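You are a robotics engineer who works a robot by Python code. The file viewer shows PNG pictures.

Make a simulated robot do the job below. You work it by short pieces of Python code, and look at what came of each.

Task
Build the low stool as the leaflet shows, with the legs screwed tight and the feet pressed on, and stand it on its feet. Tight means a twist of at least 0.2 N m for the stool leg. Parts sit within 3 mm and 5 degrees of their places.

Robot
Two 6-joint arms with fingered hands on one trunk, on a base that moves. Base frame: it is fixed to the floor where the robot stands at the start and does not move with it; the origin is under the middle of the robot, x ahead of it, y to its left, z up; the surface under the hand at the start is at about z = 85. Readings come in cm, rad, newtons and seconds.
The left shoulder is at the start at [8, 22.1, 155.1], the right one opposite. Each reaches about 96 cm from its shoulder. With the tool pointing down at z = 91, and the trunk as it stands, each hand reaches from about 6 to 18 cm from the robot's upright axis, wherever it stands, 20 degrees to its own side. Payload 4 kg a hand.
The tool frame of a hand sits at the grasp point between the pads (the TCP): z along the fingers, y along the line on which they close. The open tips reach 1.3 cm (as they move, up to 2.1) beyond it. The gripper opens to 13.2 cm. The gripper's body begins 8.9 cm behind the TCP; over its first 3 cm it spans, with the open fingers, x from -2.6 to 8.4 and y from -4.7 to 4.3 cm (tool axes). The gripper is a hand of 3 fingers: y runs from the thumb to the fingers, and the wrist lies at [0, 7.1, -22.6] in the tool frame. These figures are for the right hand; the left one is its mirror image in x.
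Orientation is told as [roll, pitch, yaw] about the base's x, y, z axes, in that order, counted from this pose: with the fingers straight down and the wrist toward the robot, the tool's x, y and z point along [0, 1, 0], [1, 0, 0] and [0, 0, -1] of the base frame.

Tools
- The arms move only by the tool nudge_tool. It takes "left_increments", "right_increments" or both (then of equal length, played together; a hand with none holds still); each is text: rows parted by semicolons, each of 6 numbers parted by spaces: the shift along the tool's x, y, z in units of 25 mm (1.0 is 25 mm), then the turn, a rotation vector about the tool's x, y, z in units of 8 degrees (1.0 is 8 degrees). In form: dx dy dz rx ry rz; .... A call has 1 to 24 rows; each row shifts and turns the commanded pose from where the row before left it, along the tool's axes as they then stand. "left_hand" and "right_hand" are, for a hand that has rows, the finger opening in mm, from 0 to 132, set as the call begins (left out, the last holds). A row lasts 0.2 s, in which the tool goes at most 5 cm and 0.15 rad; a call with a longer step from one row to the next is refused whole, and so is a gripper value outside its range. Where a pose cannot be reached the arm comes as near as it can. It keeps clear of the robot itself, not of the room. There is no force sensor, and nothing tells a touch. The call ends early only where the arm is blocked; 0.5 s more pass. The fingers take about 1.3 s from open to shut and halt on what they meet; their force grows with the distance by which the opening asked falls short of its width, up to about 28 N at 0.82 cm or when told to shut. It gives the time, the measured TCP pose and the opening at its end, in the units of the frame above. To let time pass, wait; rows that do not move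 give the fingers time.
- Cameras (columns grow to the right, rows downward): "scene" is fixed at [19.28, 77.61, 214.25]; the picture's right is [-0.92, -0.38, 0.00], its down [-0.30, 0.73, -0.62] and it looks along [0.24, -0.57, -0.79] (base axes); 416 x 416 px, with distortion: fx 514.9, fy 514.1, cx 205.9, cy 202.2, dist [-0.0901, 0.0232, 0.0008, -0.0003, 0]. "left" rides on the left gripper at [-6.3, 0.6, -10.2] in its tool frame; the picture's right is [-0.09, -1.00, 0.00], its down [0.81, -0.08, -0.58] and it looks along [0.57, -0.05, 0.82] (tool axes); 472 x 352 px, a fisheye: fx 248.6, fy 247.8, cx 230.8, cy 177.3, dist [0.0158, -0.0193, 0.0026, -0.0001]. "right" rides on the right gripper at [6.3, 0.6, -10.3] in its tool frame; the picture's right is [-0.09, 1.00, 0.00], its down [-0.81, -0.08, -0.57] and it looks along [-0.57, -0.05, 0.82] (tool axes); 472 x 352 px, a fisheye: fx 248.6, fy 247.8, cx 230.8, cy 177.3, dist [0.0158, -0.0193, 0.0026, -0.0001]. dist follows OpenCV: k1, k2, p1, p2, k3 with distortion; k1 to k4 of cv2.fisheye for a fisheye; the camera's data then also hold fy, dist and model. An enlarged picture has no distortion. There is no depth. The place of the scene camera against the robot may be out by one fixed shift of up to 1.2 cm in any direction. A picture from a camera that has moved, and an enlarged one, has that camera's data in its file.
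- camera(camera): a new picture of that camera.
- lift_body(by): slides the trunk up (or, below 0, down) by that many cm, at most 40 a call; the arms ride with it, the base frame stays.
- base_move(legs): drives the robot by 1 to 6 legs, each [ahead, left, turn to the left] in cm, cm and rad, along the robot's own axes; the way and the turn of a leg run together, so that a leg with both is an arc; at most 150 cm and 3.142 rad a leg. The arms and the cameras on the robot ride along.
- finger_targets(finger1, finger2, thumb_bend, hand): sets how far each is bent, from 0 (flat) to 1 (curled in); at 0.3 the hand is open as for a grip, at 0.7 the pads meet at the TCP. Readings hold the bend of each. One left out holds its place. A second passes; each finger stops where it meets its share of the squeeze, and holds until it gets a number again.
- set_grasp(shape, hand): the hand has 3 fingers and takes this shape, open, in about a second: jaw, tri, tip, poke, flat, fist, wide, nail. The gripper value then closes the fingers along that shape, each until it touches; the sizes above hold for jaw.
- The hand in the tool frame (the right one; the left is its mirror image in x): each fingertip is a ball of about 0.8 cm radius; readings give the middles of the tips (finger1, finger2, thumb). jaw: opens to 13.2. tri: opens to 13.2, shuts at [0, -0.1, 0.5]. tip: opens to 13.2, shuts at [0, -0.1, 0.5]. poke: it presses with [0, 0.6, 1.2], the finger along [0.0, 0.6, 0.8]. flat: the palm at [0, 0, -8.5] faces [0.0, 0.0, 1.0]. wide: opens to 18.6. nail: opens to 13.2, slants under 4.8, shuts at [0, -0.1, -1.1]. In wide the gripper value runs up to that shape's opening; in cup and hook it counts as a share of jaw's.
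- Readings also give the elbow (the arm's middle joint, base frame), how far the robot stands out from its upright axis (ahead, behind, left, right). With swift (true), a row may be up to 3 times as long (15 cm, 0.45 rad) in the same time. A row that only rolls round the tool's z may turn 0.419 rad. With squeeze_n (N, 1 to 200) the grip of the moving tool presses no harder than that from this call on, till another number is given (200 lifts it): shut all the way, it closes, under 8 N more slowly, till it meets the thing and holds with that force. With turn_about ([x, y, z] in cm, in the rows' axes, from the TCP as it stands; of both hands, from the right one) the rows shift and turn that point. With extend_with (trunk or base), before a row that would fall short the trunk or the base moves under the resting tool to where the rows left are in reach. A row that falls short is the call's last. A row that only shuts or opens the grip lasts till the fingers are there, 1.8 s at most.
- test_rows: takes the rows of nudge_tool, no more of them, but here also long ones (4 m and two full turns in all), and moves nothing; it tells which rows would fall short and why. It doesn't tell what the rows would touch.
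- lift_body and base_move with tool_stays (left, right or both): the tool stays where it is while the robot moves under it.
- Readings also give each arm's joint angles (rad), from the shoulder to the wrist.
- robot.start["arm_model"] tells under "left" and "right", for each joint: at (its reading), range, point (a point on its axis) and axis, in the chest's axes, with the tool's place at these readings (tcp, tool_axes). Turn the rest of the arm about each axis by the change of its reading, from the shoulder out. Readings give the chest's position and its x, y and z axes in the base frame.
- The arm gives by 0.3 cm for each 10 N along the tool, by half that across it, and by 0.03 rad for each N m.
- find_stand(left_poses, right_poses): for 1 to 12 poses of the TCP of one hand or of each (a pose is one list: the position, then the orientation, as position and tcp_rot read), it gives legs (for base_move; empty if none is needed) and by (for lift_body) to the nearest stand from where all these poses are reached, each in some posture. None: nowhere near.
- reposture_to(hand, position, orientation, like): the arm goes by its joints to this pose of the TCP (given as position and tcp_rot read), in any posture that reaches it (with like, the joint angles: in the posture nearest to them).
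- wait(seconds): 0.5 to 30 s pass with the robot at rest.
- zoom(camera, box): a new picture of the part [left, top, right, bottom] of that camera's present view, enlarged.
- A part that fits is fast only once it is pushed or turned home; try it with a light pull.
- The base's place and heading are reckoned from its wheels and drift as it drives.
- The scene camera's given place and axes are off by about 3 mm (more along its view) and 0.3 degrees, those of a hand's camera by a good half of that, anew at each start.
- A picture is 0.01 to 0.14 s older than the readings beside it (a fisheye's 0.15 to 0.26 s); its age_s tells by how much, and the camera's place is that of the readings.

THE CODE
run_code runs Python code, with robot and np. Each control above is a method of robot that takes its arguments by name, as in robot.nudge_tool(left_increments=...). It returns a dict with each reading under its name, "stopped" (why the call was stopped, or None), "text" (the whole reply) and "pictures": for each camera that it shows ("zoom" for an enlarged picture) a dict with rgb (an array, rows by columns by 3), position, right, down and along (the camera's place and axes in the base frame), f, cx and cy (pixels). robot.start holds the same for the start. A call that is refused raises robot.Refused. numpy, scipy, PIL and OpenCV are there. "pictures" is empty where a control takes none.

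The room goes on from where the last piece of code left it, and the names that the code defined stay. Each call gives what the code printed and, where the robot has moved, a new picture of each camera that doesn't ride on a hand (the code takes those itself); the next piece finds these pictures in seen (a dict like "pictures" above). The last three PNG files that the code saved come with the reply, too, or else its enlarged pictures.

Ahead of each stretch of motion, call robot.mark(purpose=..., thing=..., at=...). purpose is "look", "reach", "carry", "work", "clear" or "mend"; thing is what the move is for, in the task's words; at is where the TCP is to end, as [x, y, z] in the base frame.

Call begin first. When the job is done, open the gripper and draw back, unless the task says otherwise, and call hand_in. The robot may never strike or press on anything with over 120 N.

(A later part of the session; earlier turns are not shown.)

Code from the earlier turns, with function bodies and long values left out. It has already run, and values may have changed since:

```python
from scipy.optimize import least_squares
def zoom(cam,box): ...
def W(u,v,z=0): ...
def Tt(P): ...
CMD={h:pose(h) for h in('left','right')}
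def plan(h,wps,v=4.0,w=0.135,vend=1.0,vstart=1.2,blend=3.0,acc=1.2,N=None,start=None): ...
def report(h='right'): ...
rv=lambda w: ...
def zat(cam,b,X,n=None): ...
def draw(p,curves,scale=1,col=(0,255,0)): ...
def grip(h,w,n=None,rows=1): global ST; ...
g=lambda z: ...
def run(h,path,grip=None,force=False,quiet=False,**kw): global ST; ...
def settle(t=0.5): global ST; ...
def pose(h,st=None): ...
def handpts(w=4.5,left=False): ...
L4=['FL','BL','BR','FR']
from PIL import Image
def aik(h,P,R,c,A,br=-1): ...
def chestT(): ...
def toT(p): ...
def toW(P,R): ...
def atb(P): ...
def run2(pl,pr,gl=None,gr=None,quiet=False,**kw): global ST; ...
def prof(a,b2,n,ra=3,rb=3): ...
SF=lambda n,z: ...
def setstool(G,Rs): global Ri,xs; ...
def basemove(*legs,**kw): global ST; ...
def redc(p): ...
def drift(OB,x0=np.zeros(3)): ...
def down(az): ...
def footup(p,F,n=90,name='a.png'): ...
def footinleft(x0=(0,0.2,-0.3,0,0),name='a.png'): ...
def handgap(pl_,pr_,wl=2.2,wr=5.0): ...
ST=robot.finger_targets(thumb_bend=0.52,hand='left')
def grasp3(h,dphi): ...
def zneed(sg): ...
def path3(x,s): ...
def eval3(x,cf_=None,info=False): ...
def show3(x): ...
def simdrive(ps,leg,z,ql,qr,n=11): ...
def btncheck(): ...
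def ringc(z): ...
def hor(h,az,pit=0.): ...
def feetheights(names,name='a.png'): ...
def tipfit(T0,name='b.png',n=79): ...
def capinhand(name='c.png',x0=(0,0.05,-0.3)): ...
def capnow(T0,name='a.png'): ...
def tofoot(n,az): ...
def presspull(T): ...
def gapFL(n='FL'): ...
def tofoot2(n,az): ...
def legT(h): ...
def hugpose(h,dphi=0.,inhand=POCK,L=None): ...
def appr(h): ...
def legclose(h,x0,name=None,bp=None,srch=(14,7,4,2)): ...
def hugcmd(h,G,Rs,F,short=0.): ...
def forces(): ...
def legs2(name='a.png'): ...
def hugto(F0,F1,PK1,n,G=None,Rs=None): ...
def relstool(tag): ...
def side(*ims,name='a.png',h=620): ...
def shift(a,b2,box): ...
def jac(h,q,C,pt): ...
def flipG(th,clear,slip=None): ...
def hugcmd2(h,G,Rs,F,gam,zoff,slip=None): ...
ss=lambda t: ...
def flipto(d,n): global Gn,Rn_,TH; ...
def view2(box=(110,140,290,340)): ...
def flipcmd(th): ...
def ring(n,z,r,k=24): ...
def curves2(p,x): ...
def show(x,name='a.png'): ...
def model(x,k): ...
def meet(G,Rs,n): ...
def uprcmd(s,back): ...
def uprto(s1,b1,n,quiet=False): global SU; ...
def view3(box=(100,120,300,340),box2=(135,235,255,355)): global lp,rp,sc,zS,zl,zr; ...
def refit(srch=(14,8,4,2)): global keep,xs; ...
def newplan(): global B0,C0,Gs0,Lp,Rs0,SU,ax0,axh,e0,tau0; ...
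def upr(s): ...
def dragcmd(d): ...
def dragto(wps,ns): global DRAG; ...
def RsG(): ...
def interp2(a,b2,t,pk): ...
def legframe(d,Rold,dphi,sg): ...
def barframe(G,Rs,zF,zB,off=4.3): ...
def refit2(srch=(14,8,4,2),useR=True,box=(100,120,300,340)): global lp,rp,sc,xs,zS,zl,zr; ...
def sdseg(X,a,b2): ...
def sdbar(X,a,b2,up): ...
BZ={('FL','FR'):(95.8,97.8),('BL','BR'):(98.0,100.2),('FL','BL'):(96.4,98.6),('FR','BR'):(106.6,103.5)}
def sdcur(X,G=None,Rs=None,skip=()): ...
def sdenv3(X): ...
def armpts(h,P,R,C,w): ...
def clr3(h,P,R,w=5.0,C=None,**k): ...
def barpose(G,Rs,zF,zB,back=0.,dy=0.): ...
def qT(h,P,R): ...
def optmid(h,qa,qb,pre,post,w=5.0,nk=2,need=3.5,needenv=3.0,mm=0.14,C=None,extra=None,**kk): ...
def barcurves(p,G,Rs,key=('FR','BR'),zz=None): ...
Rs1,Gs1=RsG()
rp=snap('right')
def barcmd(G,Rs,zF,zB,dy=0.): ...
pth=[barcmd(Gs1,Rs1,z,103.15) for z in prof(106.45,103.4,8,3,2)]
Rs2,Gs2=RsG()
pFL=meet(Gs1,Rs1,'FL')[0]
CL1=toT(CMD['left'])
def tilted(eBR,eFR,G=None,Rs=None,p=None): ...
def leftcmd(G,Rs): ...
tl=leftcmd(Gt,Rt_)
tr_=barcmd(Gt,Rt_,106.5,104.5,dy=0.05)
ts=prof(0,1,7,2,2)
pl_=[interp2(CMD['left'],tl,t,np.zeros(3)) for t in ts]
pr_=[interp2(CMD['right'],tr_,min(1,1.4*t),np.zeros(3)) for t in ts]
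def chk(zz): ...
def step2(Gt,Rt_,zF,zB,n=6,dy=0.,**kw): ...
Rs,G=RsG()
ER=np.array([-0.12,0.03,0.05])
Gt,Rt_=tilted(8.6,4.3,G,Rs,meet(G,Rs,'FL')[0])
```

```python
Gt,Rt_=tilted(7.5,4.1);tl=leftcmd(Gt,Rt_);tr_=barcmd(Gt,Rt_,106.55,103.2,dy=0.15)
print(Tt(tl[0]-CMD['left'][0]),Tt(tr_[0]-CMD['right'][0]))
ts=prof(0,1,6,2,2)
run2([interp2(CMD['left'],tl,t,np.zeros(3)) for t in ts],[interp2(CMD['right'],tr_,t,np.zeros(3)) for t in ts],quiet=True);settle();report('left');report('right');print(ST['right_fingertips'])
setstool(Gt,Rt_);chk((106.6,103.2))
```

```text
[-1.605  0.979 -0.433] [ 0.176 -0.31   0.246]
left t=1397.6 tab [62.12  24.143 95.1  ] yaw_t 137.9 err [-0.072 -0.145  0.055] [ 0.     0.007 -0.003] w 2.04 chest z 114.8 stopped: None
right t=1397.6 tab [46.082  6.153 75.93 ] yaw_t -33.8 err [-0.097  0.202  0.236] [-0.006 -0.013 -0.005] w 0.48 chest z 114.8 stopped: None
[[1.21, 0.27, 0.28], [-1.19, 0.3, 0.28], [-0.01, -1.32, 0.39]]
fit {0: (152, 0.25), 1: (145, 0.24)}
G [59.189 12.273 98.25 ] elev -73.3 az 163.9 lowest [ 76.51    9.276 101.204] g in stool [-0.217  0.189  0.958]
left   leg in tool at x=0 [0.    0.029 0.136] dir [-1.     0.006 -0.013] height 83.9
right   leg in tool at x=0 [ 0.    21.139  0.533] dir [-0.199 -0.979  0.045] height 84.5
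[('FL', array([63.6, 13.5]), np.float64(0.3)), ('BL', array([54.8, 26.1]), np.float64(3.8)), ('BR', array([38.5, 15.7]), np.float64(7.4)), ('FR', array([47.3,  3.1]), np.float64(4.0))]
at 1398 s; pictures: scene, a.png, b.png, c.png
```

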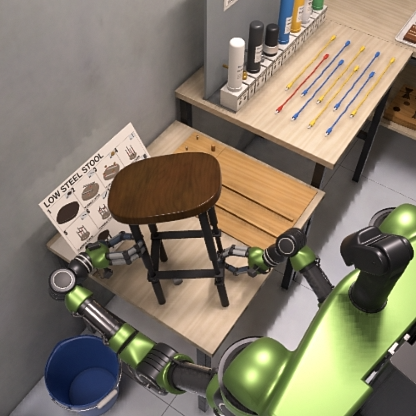

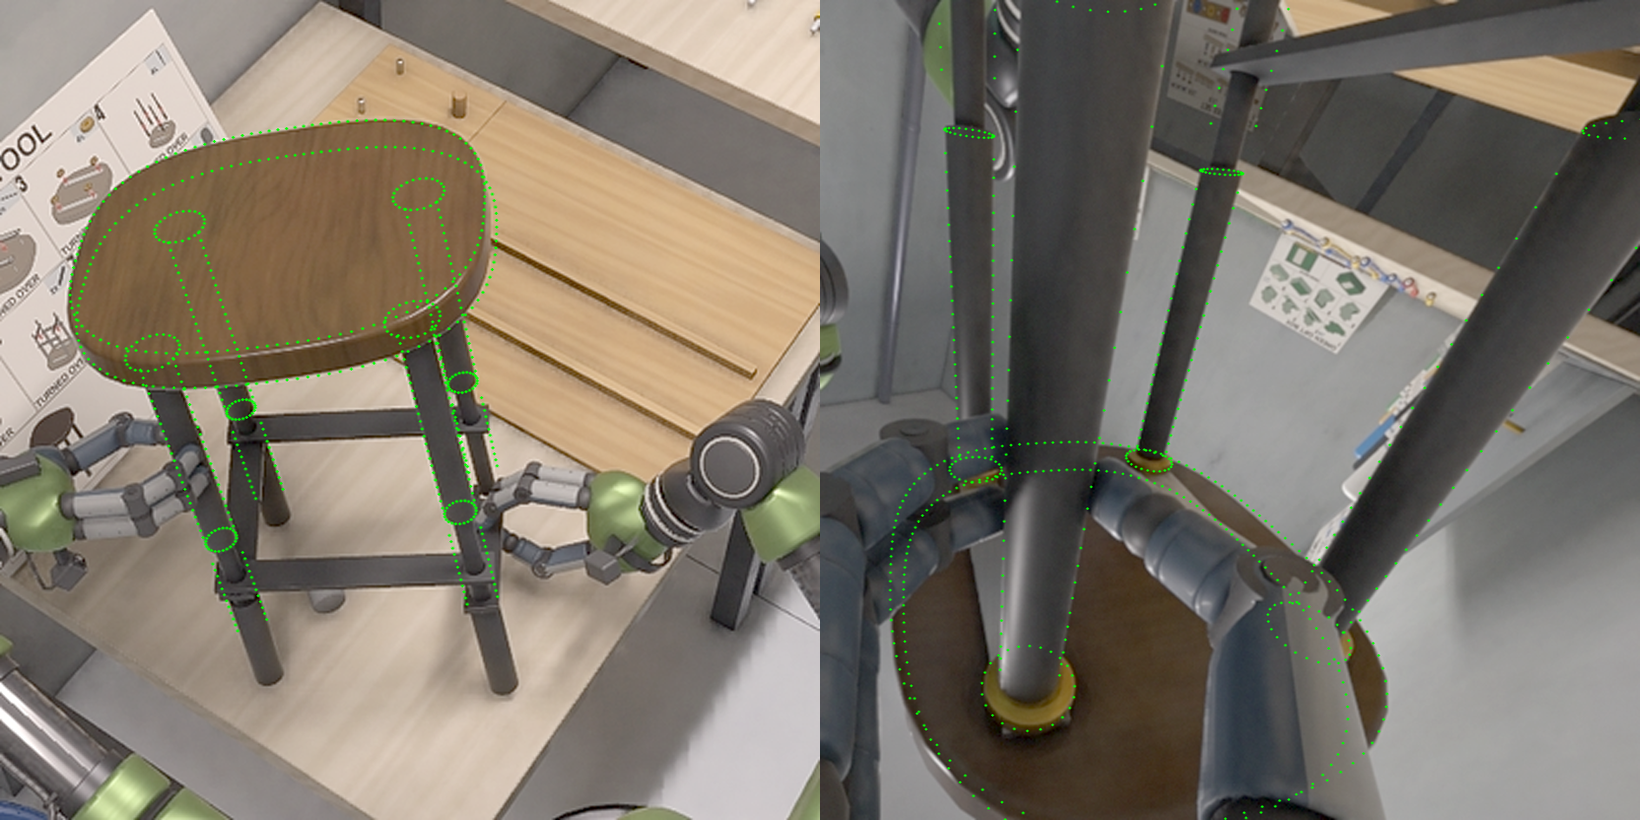

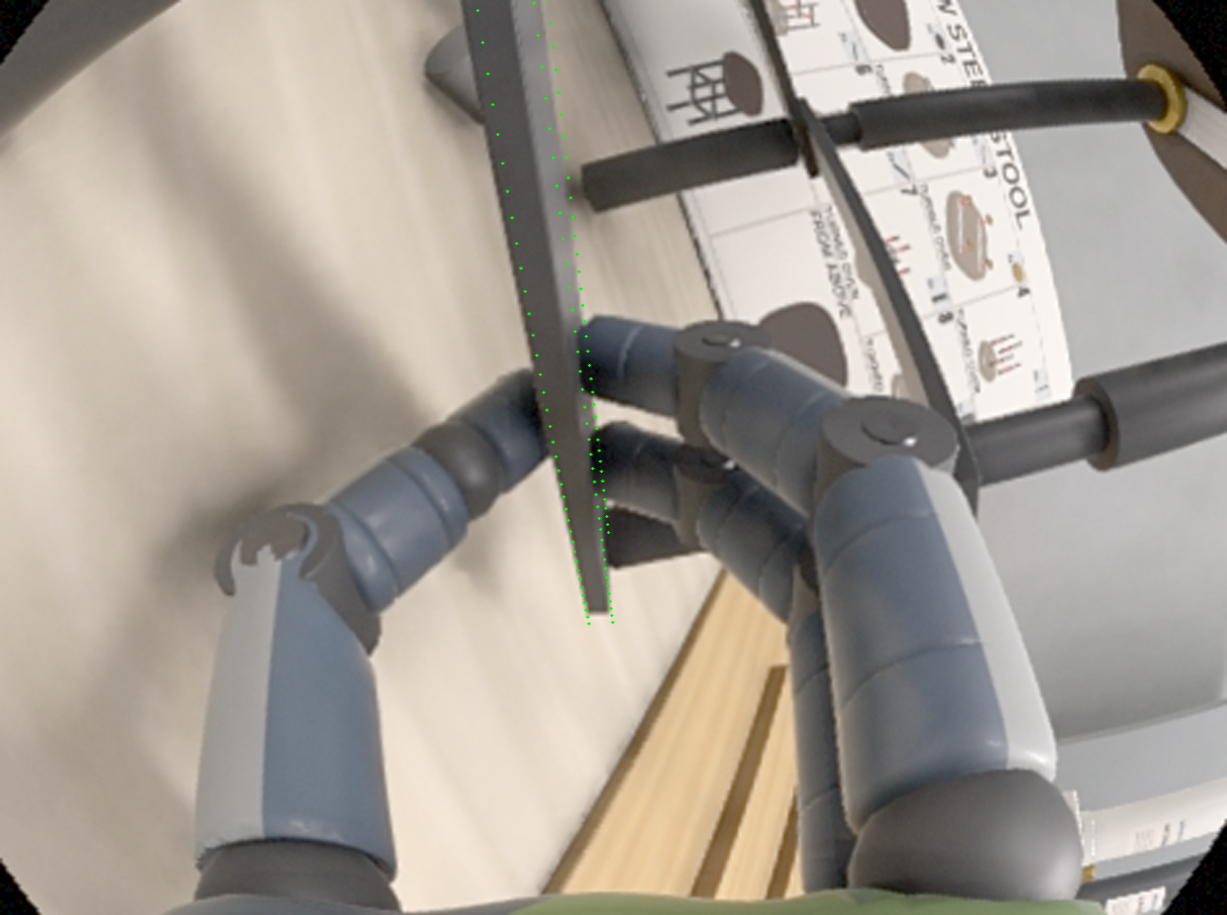

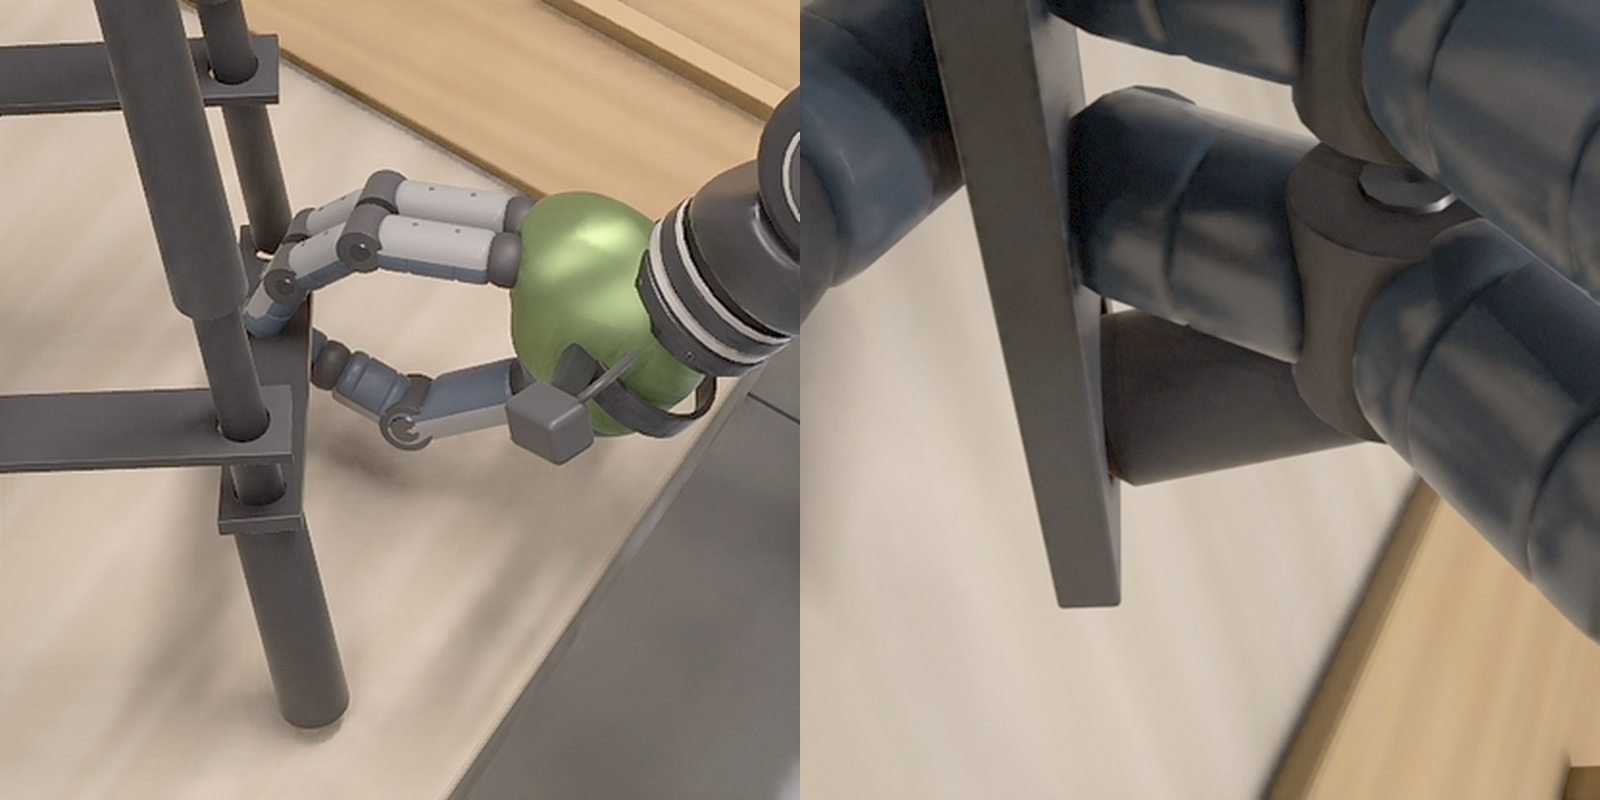

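```python
WL=7.95;TT=np.array([0,-WL/2-0.86,0.4]);TF=np.array([1.2,WL/2+0.8,0.5]);A0_=np.arctan2(2.26,np.sqrt(np.sum((TF-TT)[:2]**2)-2.26**2))+np.arctan2(1.2,(TF-TT)[1]);print(np.degrees(A0_))
def leverpose(G,Rs,zF,zB,da=0.,back=0.,dn=0.,yaw=0.):
    Pm,Rb_=barframe(G,Rs,zF,zB,off=7.65);a=A0_+da
    R2=Rb_@rv([0,-yaw,0])@np.array([[np.sin(a),np.cos(a),0],[-np.cos(a),np.sin(a),0],[0,0,1.]])
    return Pm+Rb_[:,1]*dn-R2@((TT+TF)/2)-R2[:,2]*back,R2
Rs2,Gs2=RsG();BZ[('FR','BR')]=(106.6,103.2)
for back in(0,2,4,6):print(back,clr3('right',*leverpose(Gs2,Rs2,106.6,103.2,0.1,back),WL),aik('right',*leverpose(Gs2,Rs2,106.6,103.2,0.1,back),*chestT())[0].round(2))
P2,R2=leverpose(Gs2,Rs2,106.6,103.2,0.1);hp=handpts(WL)[:-2];X=P2+hp[:,:3]@R2.T;print((sdcur(X)-hp[:,3]).round(1),(X[:,2]-hp[:,3]).round(1))
Pr,Rr=toT(CMD['right']);ER=np.array([-0.14,0.03,-0.05])
w1=toW(Pr-Rr[:,2]*4.2+[0,0,0.15],Rr);P2,R2=leverpose(Gs2,Rs2,106.6,103.2,0.1,4.6);w2=toW(P2-ER,R2)
pthA=plan('right',[w1,w2],v=2.4,vstart=0.6,vend=0.5,acc=0.6,blend=1.0);print(len(pthA),[clr3('right',*toT(k),2.6 if i<3 else WL) for i,k in enumerate(pthA)])
```

```text
20.612613303998273
0 (0.4, 1.8, 0.27) [ 0.02 -0.36  2.29  0.28 -1.1  -1.25]
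2 (0.6, 2.2, 0.24) [ 0.09 -0.4   2.33  0.34 -1.12 -1.32]
4 (2.0, 2.6, 0.21) [ 0.16 -0.43  2.36  0.39 -1.14 -1.39]
6 (3.9, 3.0, 0.18) [ 0.25 -0.45  2.39  0.45 -1.18 -1.47]
[ 2.6  1.6  2.6  5.3  0.4  0.4  1.9  4.6  0.4  0.9  2.6  4.5  7.6  9.8  7.6  9.8  7.6  9.8  8.3  8.5 12.9] [80.8 82.  82.7 81.2 79.3 80.5 81.2 79.8 72.7 71.8 71.9 74.3 75.  75.4 76.6 77.  78.1 78.5 74.9 73.6 76.4]
13 [(0.7, 2.4, 0.32), (0.8, 2.8, 0.29), (2.1, 3.4, 0.24), (3.3, 0.9, 0.23), (3.7, 0.8, 0.22), (3.9, 0.9, 0.21), (3.7, 1.0, 0.21), (3.4, 1.2, 0.2), (3.1, 1.5, 0.2), (2.8, 1.9, 0.2), (2.7, 2.3, 0.2), (2.6, 2.6, 0.2), (2.5, 2.7, 0.2)]
at 1398 s; pictures: none, as the robot has not moved
```

```python
robot.mark(purpose='mend',thing='short bar (regrip to lever it level)',at=atb(w2[0]))
grip('right',26)
w3=leverpose(Gs2,Rs2,106.6,103.2,0.1,3.2);w3=toW(w3[0]-ER,w3[1])
pthA=plan('right',[w1,w2,w3],v=2.4,vstart=0.6,vend=0.4,acc=0.6,blend=1.0)
run('right',pthA[:7]);run('right',pthA[7:],grip=WL*10);settle();report('right');report('left');print(ST['right_fingertips'])
chk((106.6,103.2))
```

```text
right t=1398.8 tab [46.079  5.957 75.66 ] yaw_t -33.6 err [-0.1    0.006 -0.034] [ 0.    -0.002 -0.004] w 2.69 chest z 114.8 stopped: None
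[[1.19, 2.19, 0.52], [-1.21, 2.14, 0.51], [-0.01, -2.25, 0.43]] [0.63, 0.62, 0.62]
right t=1400.8 tab [41.777  5.108 77.54 ] yaw_t 63.5 err [-0.079  0.055 -0.08 ] [-0.003 -0.    -0.   ] w 2.69 chest z 114.8 stopped: None
right t=1402.5 tab [42.295  6.431 77.94 ] yaw_t 111.5 err [-0.123  0.021  0.021] [-0.001  0.001 -0.002] w 8.0 chest z 114.8 stopped: None
right t=1403.0 tab [42.295  6.431 77.94 ] yaw_t 111.5 err [-0.123  0.021  0.021] [-0.001  0.001 -0.002] w 8.0 chest z 114.8 stopped: None
left t=1403.0 tab [62.108 24.274 95.12 ] yaw_t 137.9 err [-0.084 -0.014  0.075] [ 0.     0.005 -0.003] w 2.04 chest z 114.8 stopped: None
[[1.22, 4.74, 0.48], [-1.17, 4.66, 0.45], [-0.03, -4.92, 0.35]]
fit {0: (151, 0.28), 1: (145, 0.21)}
G [59.206 12.418 98.287] elev -73.4 az 165.3 lowest [ 76.763  10.333 101.265] g in stool [-0.211  0.192  0.958]
left   leg in tool at x=0 [0.    0.032 0.137] dir [-1.     0.003 -0.005] height 83.8
right   leg in tool at x=0 [ 0.    -9.263  3.661] dir [ 0.772 -0.636 -0.003] height 110.3
[('FL', array([63.6, 13.5]), np.float64(0.4)), ('BL', array([54.8, 26.1]), np.float64(3.7)), ('BR', array([38.5, 15.6]), np.float64(7.5)), ('FR', array([47.4,  3. ]), np.float64(4.1))]
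at 1403 s; pictures: scene, a.png, b.png, c.png
```

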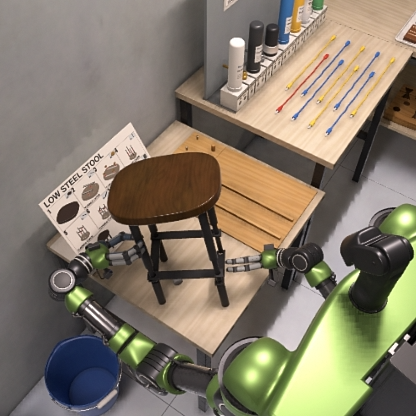

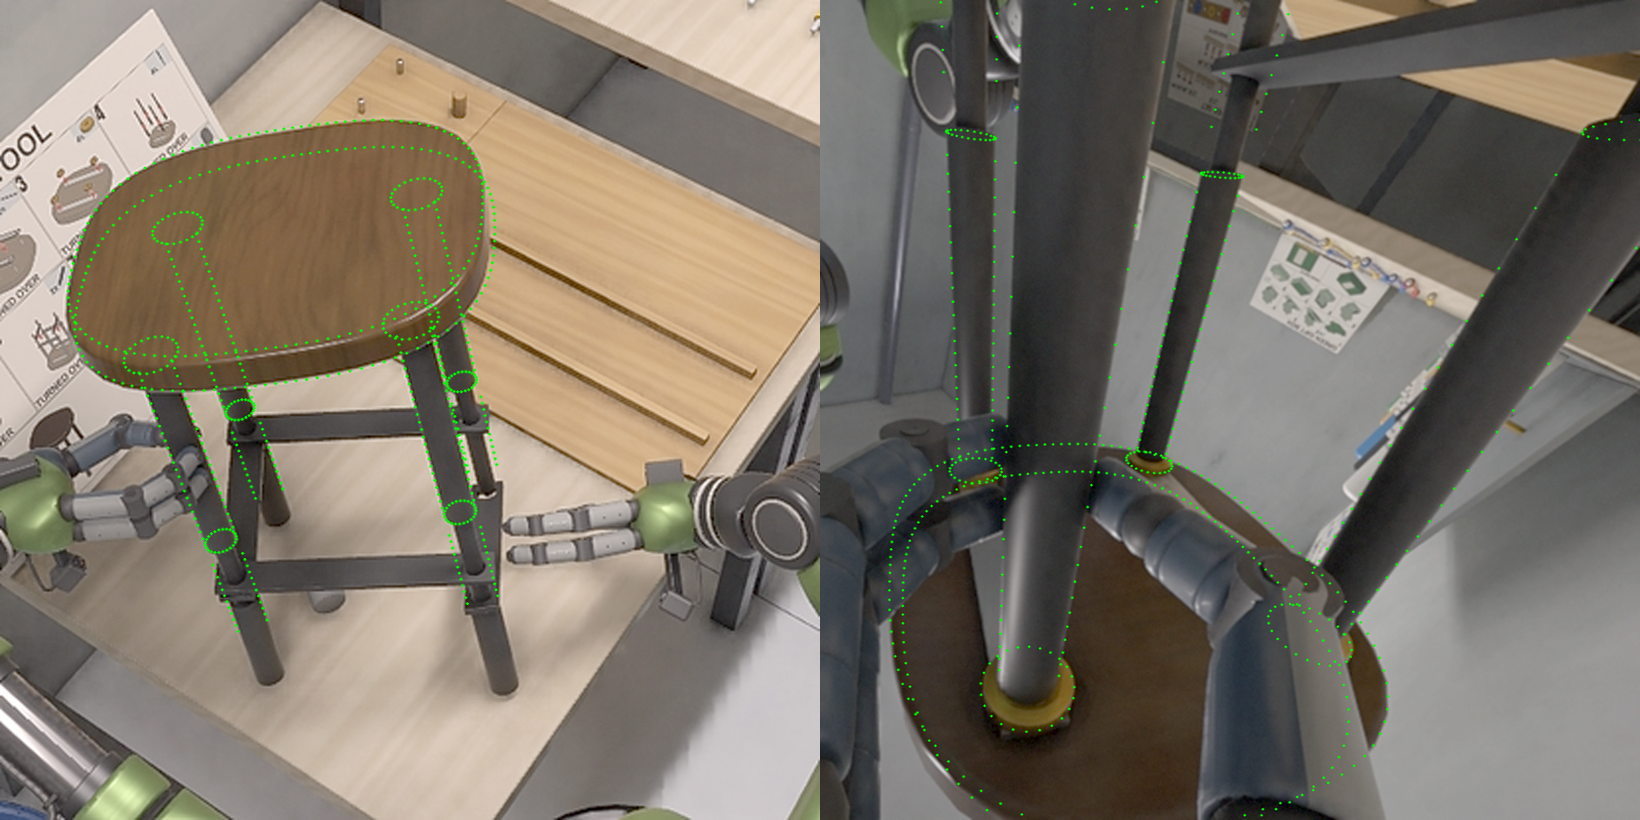

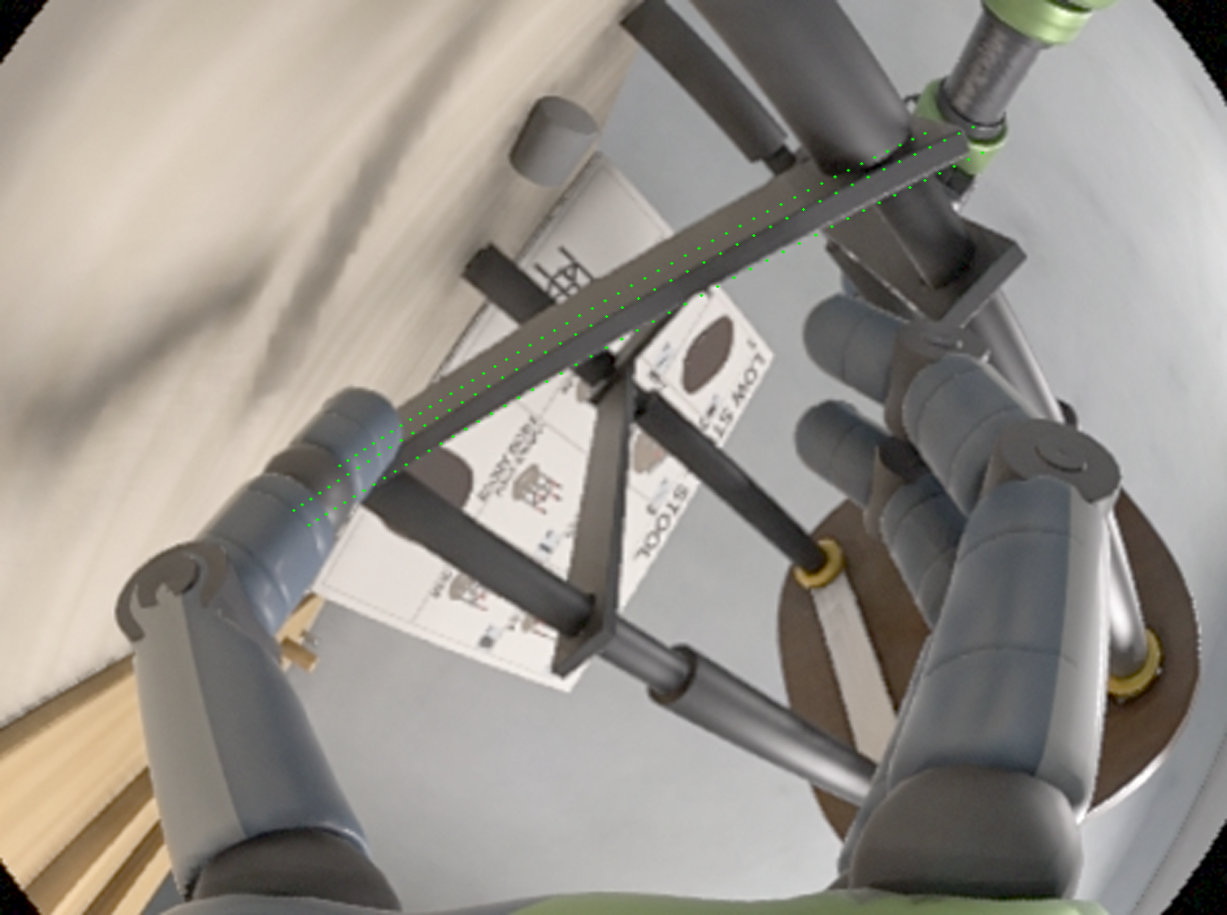

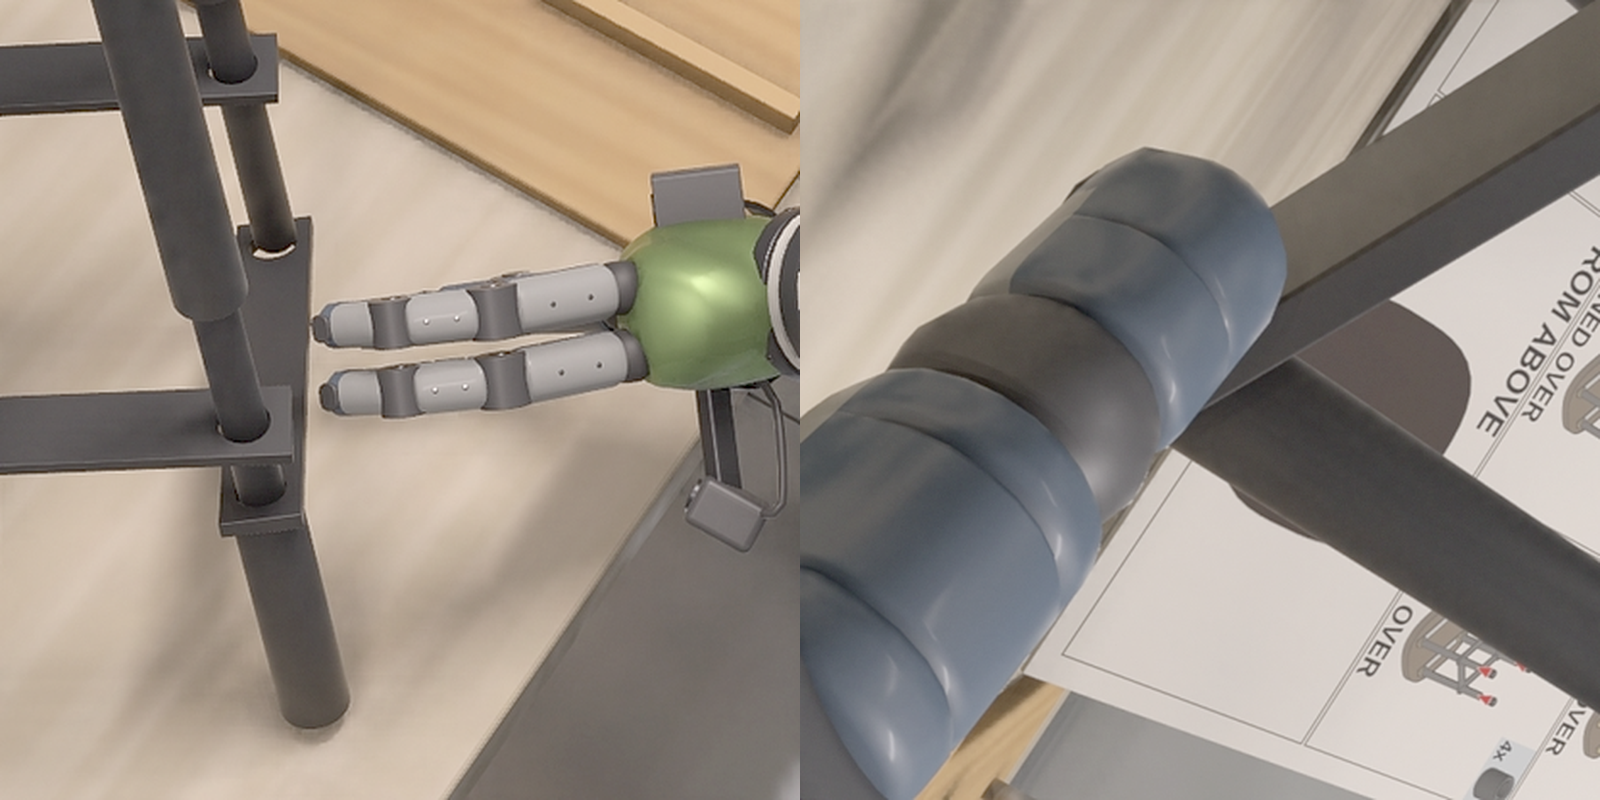

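```python
ER=Tt(pose('right')[0]-CMD['right'][0]);Rs2,Gs2=RsG()
def levcmd(G,Rs,zF,zB,da,back=0.,dn=-0.05):
    P2,R2=leverpose(G,Rs,zF,zB,da,back,dn);return toW(P2-ER,R2)
pth=[levcmd(Gs2,Rs2,106.6,103.2,0.1,bk) for bk in prof(3.2,0,5,2,2)]+[levcmd(Gs2,Rs2,106.6,103.2,da) for da in(0.06,0.02,-0.01)]
robot.mark(purpose='mend',thing='short bar (lever it level)',at=atb(pth[-1][0]))
run('right',pth);settle();report('right');report('left');print(ST['right_fingertips'])
chk((106.6,103.2))
```

```text
right t=1405.0 tab [44.962  8.266 77.47 ] yaw_t 114.1 err [-0.02   0.038  0.155] [ 0.     0.003 -0.002] w 8.01 chest z 114.8 stopped: None
right t=1405.5 tab [44.972  8.268 77.46 ] yaw_t 114.2 err [-0.01   0.041  0.145] [0.    0.003 0.   ] w 7.84 chest z 114.8 stopped: None
left t=1405.5 tab [62.108 24.274 95.11 ] yaw_t 137.9 err [-0.084 -0.014  0.065] [ 0.     0.005 -0.003] w 2.04 chest z 114.8 stopped: None
[[1.22, 4.74, 0.48], [-1.17, 4.66, 0.45], [-0.03, -4.92, 0.35]]
fit {0: (152, 0.3), 1: (145, 0.22)}
G [59.204 12.422 98.273] elev -73.4 az 165.3 lowest [ 76.76   10.336 101.256] g in stool [-0.211  0.192  0.959]
left   leg in tool at x=0 [0.    0.034 0.134] dir [-1.     0.003 -0.006] height 83.8
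right   leg in tool at x=0 [ 0.   -8.53  0.39] dir [ 0.839 -0.544  0.003] height 108.9
[('FL', array([63.6, 13.5]), np.float64(0.4)), ('BL', array([54.8, 26.1]), np.float64(3.7)), ('BR', array([38.5, 15.6]), np.float64(7.4)), ('FR', array([47.4,  3. ]), np.float64(4.1))]
at 1405 s; pictures: scene, a.png, b.png, c.png
```

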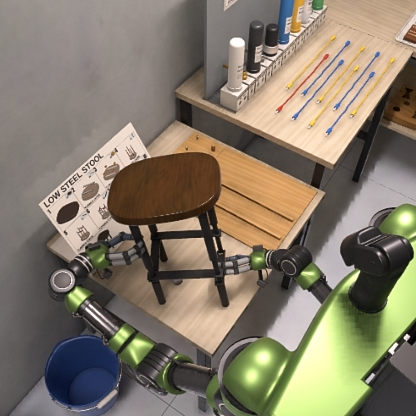

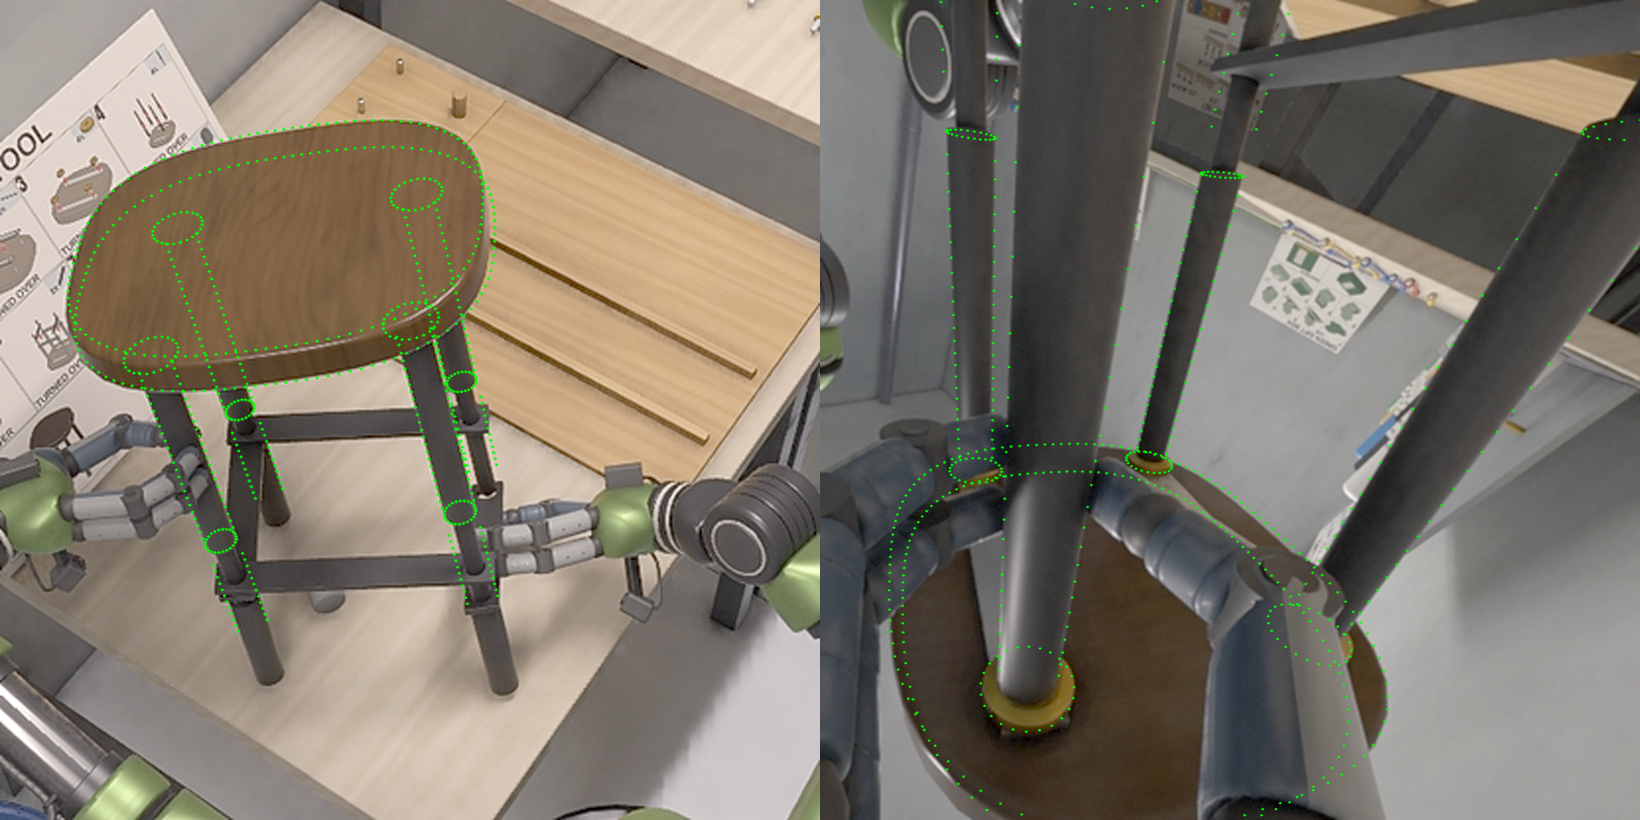

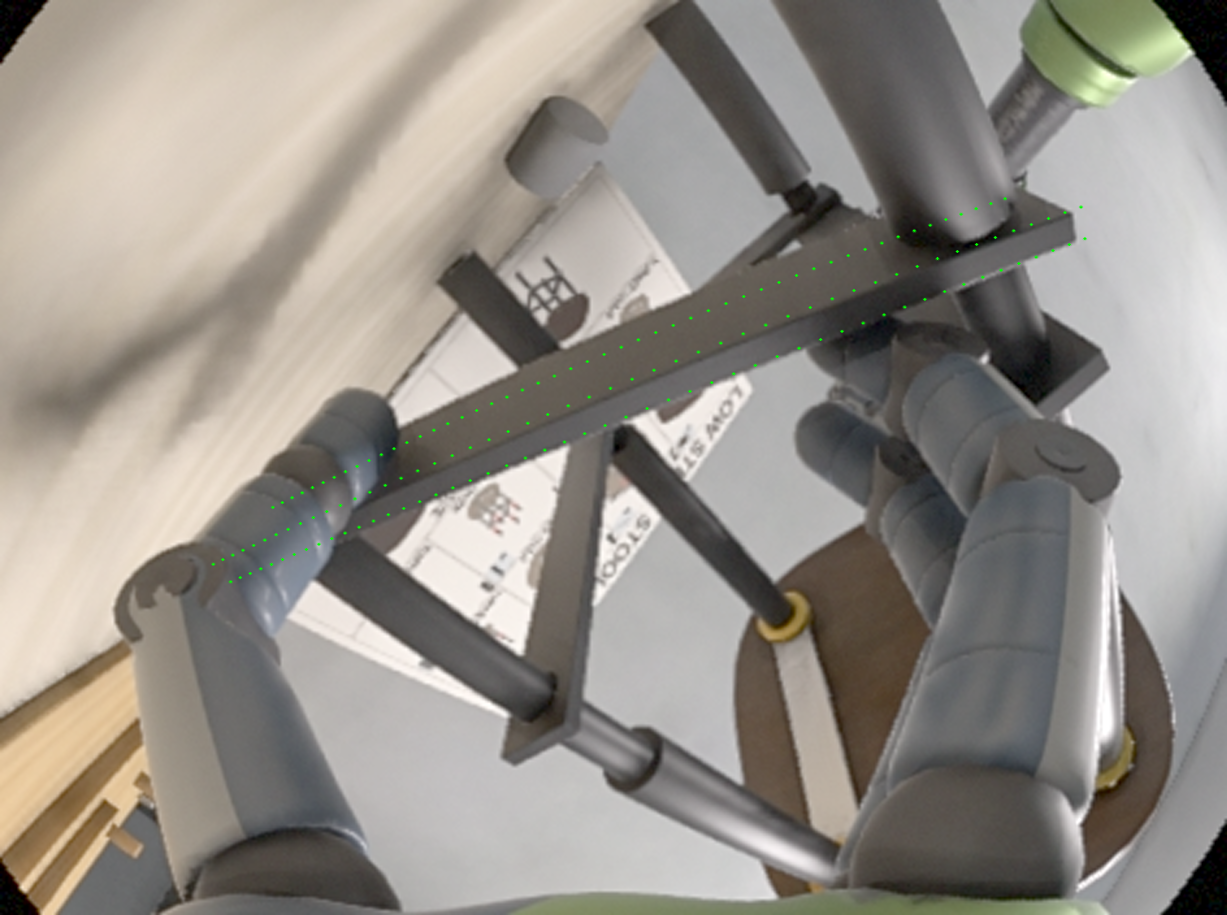

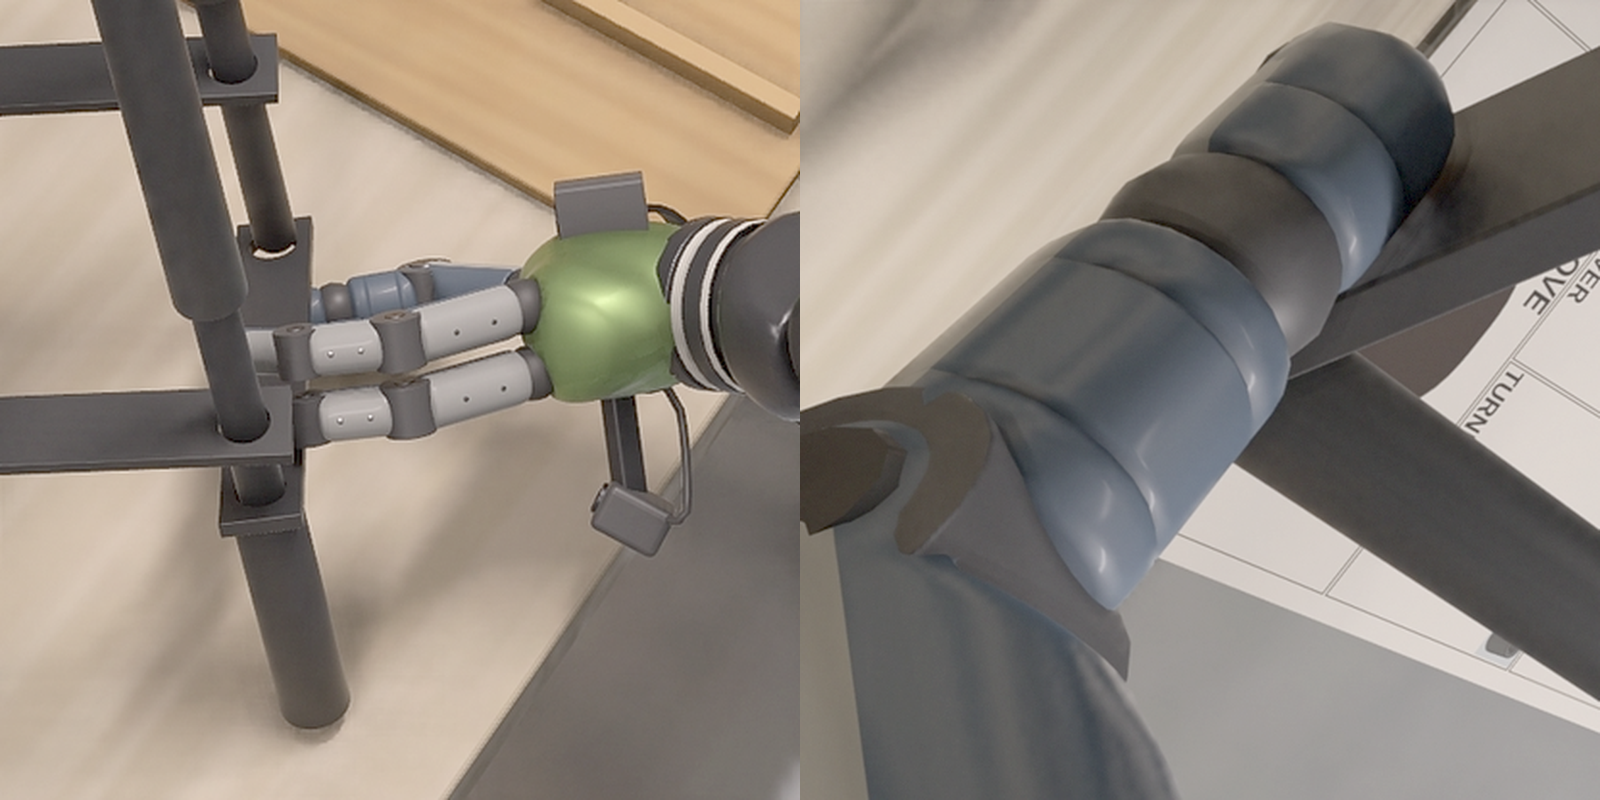

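```python
ER=np.array([-0.07,0.03,0.08])
def T2(eBR,eFR): return tilted(eBR,eFR,Gs2,Rs2,meet(Gs2,Rs2,'FL')[0])
CL2=toT(CMD['left'])
def leftcmd2(G,Rs): Q=Rs@Rs2.T;return toW(G+Q@(CL2[0]-Gs2),Q@CL2[1])
pl_=[];pr_=[]
for t,da in((0.03,-0.04),(0.1,-0.07),(0.22,-0.09),(0.38,-0.1),(0.55,-0.1),(0.72,-0.1),(0.88,-0.09),(1,-0.08)):
    pl_.append(leftcmd2(*T2(7.45+1.45*t,4.1+0.6*t)));pr_.append(levcmd(*T2(7.45+1.15*t,4.1+0.55*t),106.6-0.15*t,103.2+1.25*t,da))
run2(pl_,pr_,quiet=True);settle();report('left');report('right');print(ST['right_fingertips'])
setstool(*T2(8.6,4.65));chk((106.5,104.45))
```

```text
left t=1408.2 tab [62.893 23.685 95.34 ] yaw_t 137.5 err [-0.607  0.073 -0.026] [-0.006 -0.005 -0.006] w 2.03 chest z 114.8 stopped: None
right t=1408.2 tab [44.897  8.445 77.43 ] yaw_t 114.2 err [-0.092  0.136 -0.111] [ 0.054  0.04  -0.022] w 8.0 chest z 114.8 stopped: None
[[1.17, 4.91, 0.45], [-1.17, 4.66, 0.45], [0.0, -4.97, 0.42]]
fit {0: (153, 0.28), 1: (146, 0.25)}
G [59.646 11.924 98.292] elev -72.3 az 161.7 lowest [ 76.957   8.618 100.959] g in stool [-0.234  0.194  0.953]
left   leg in tool at x=0 [0.    0.188 0.161] dir [-1.    -0.017 -0.026] height 83.7
right   leg in tool at x=0 [ 0.    -8.146  0.485] dir [ 0.881 -0.471  0.028] height 108.4
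[('FL', array([63.7, 13.4]), np.float64(0.3)), ('BL', array([55. , 26.2]), np.float64(4.1)), ('BR', array([38.5, 16.1]), np.float64(7.9)), ('FR', array([47.2,  3.3]), np.float64(4.1))]
at 1408 s; pictures: scene, a.png, b.png, c.png
```

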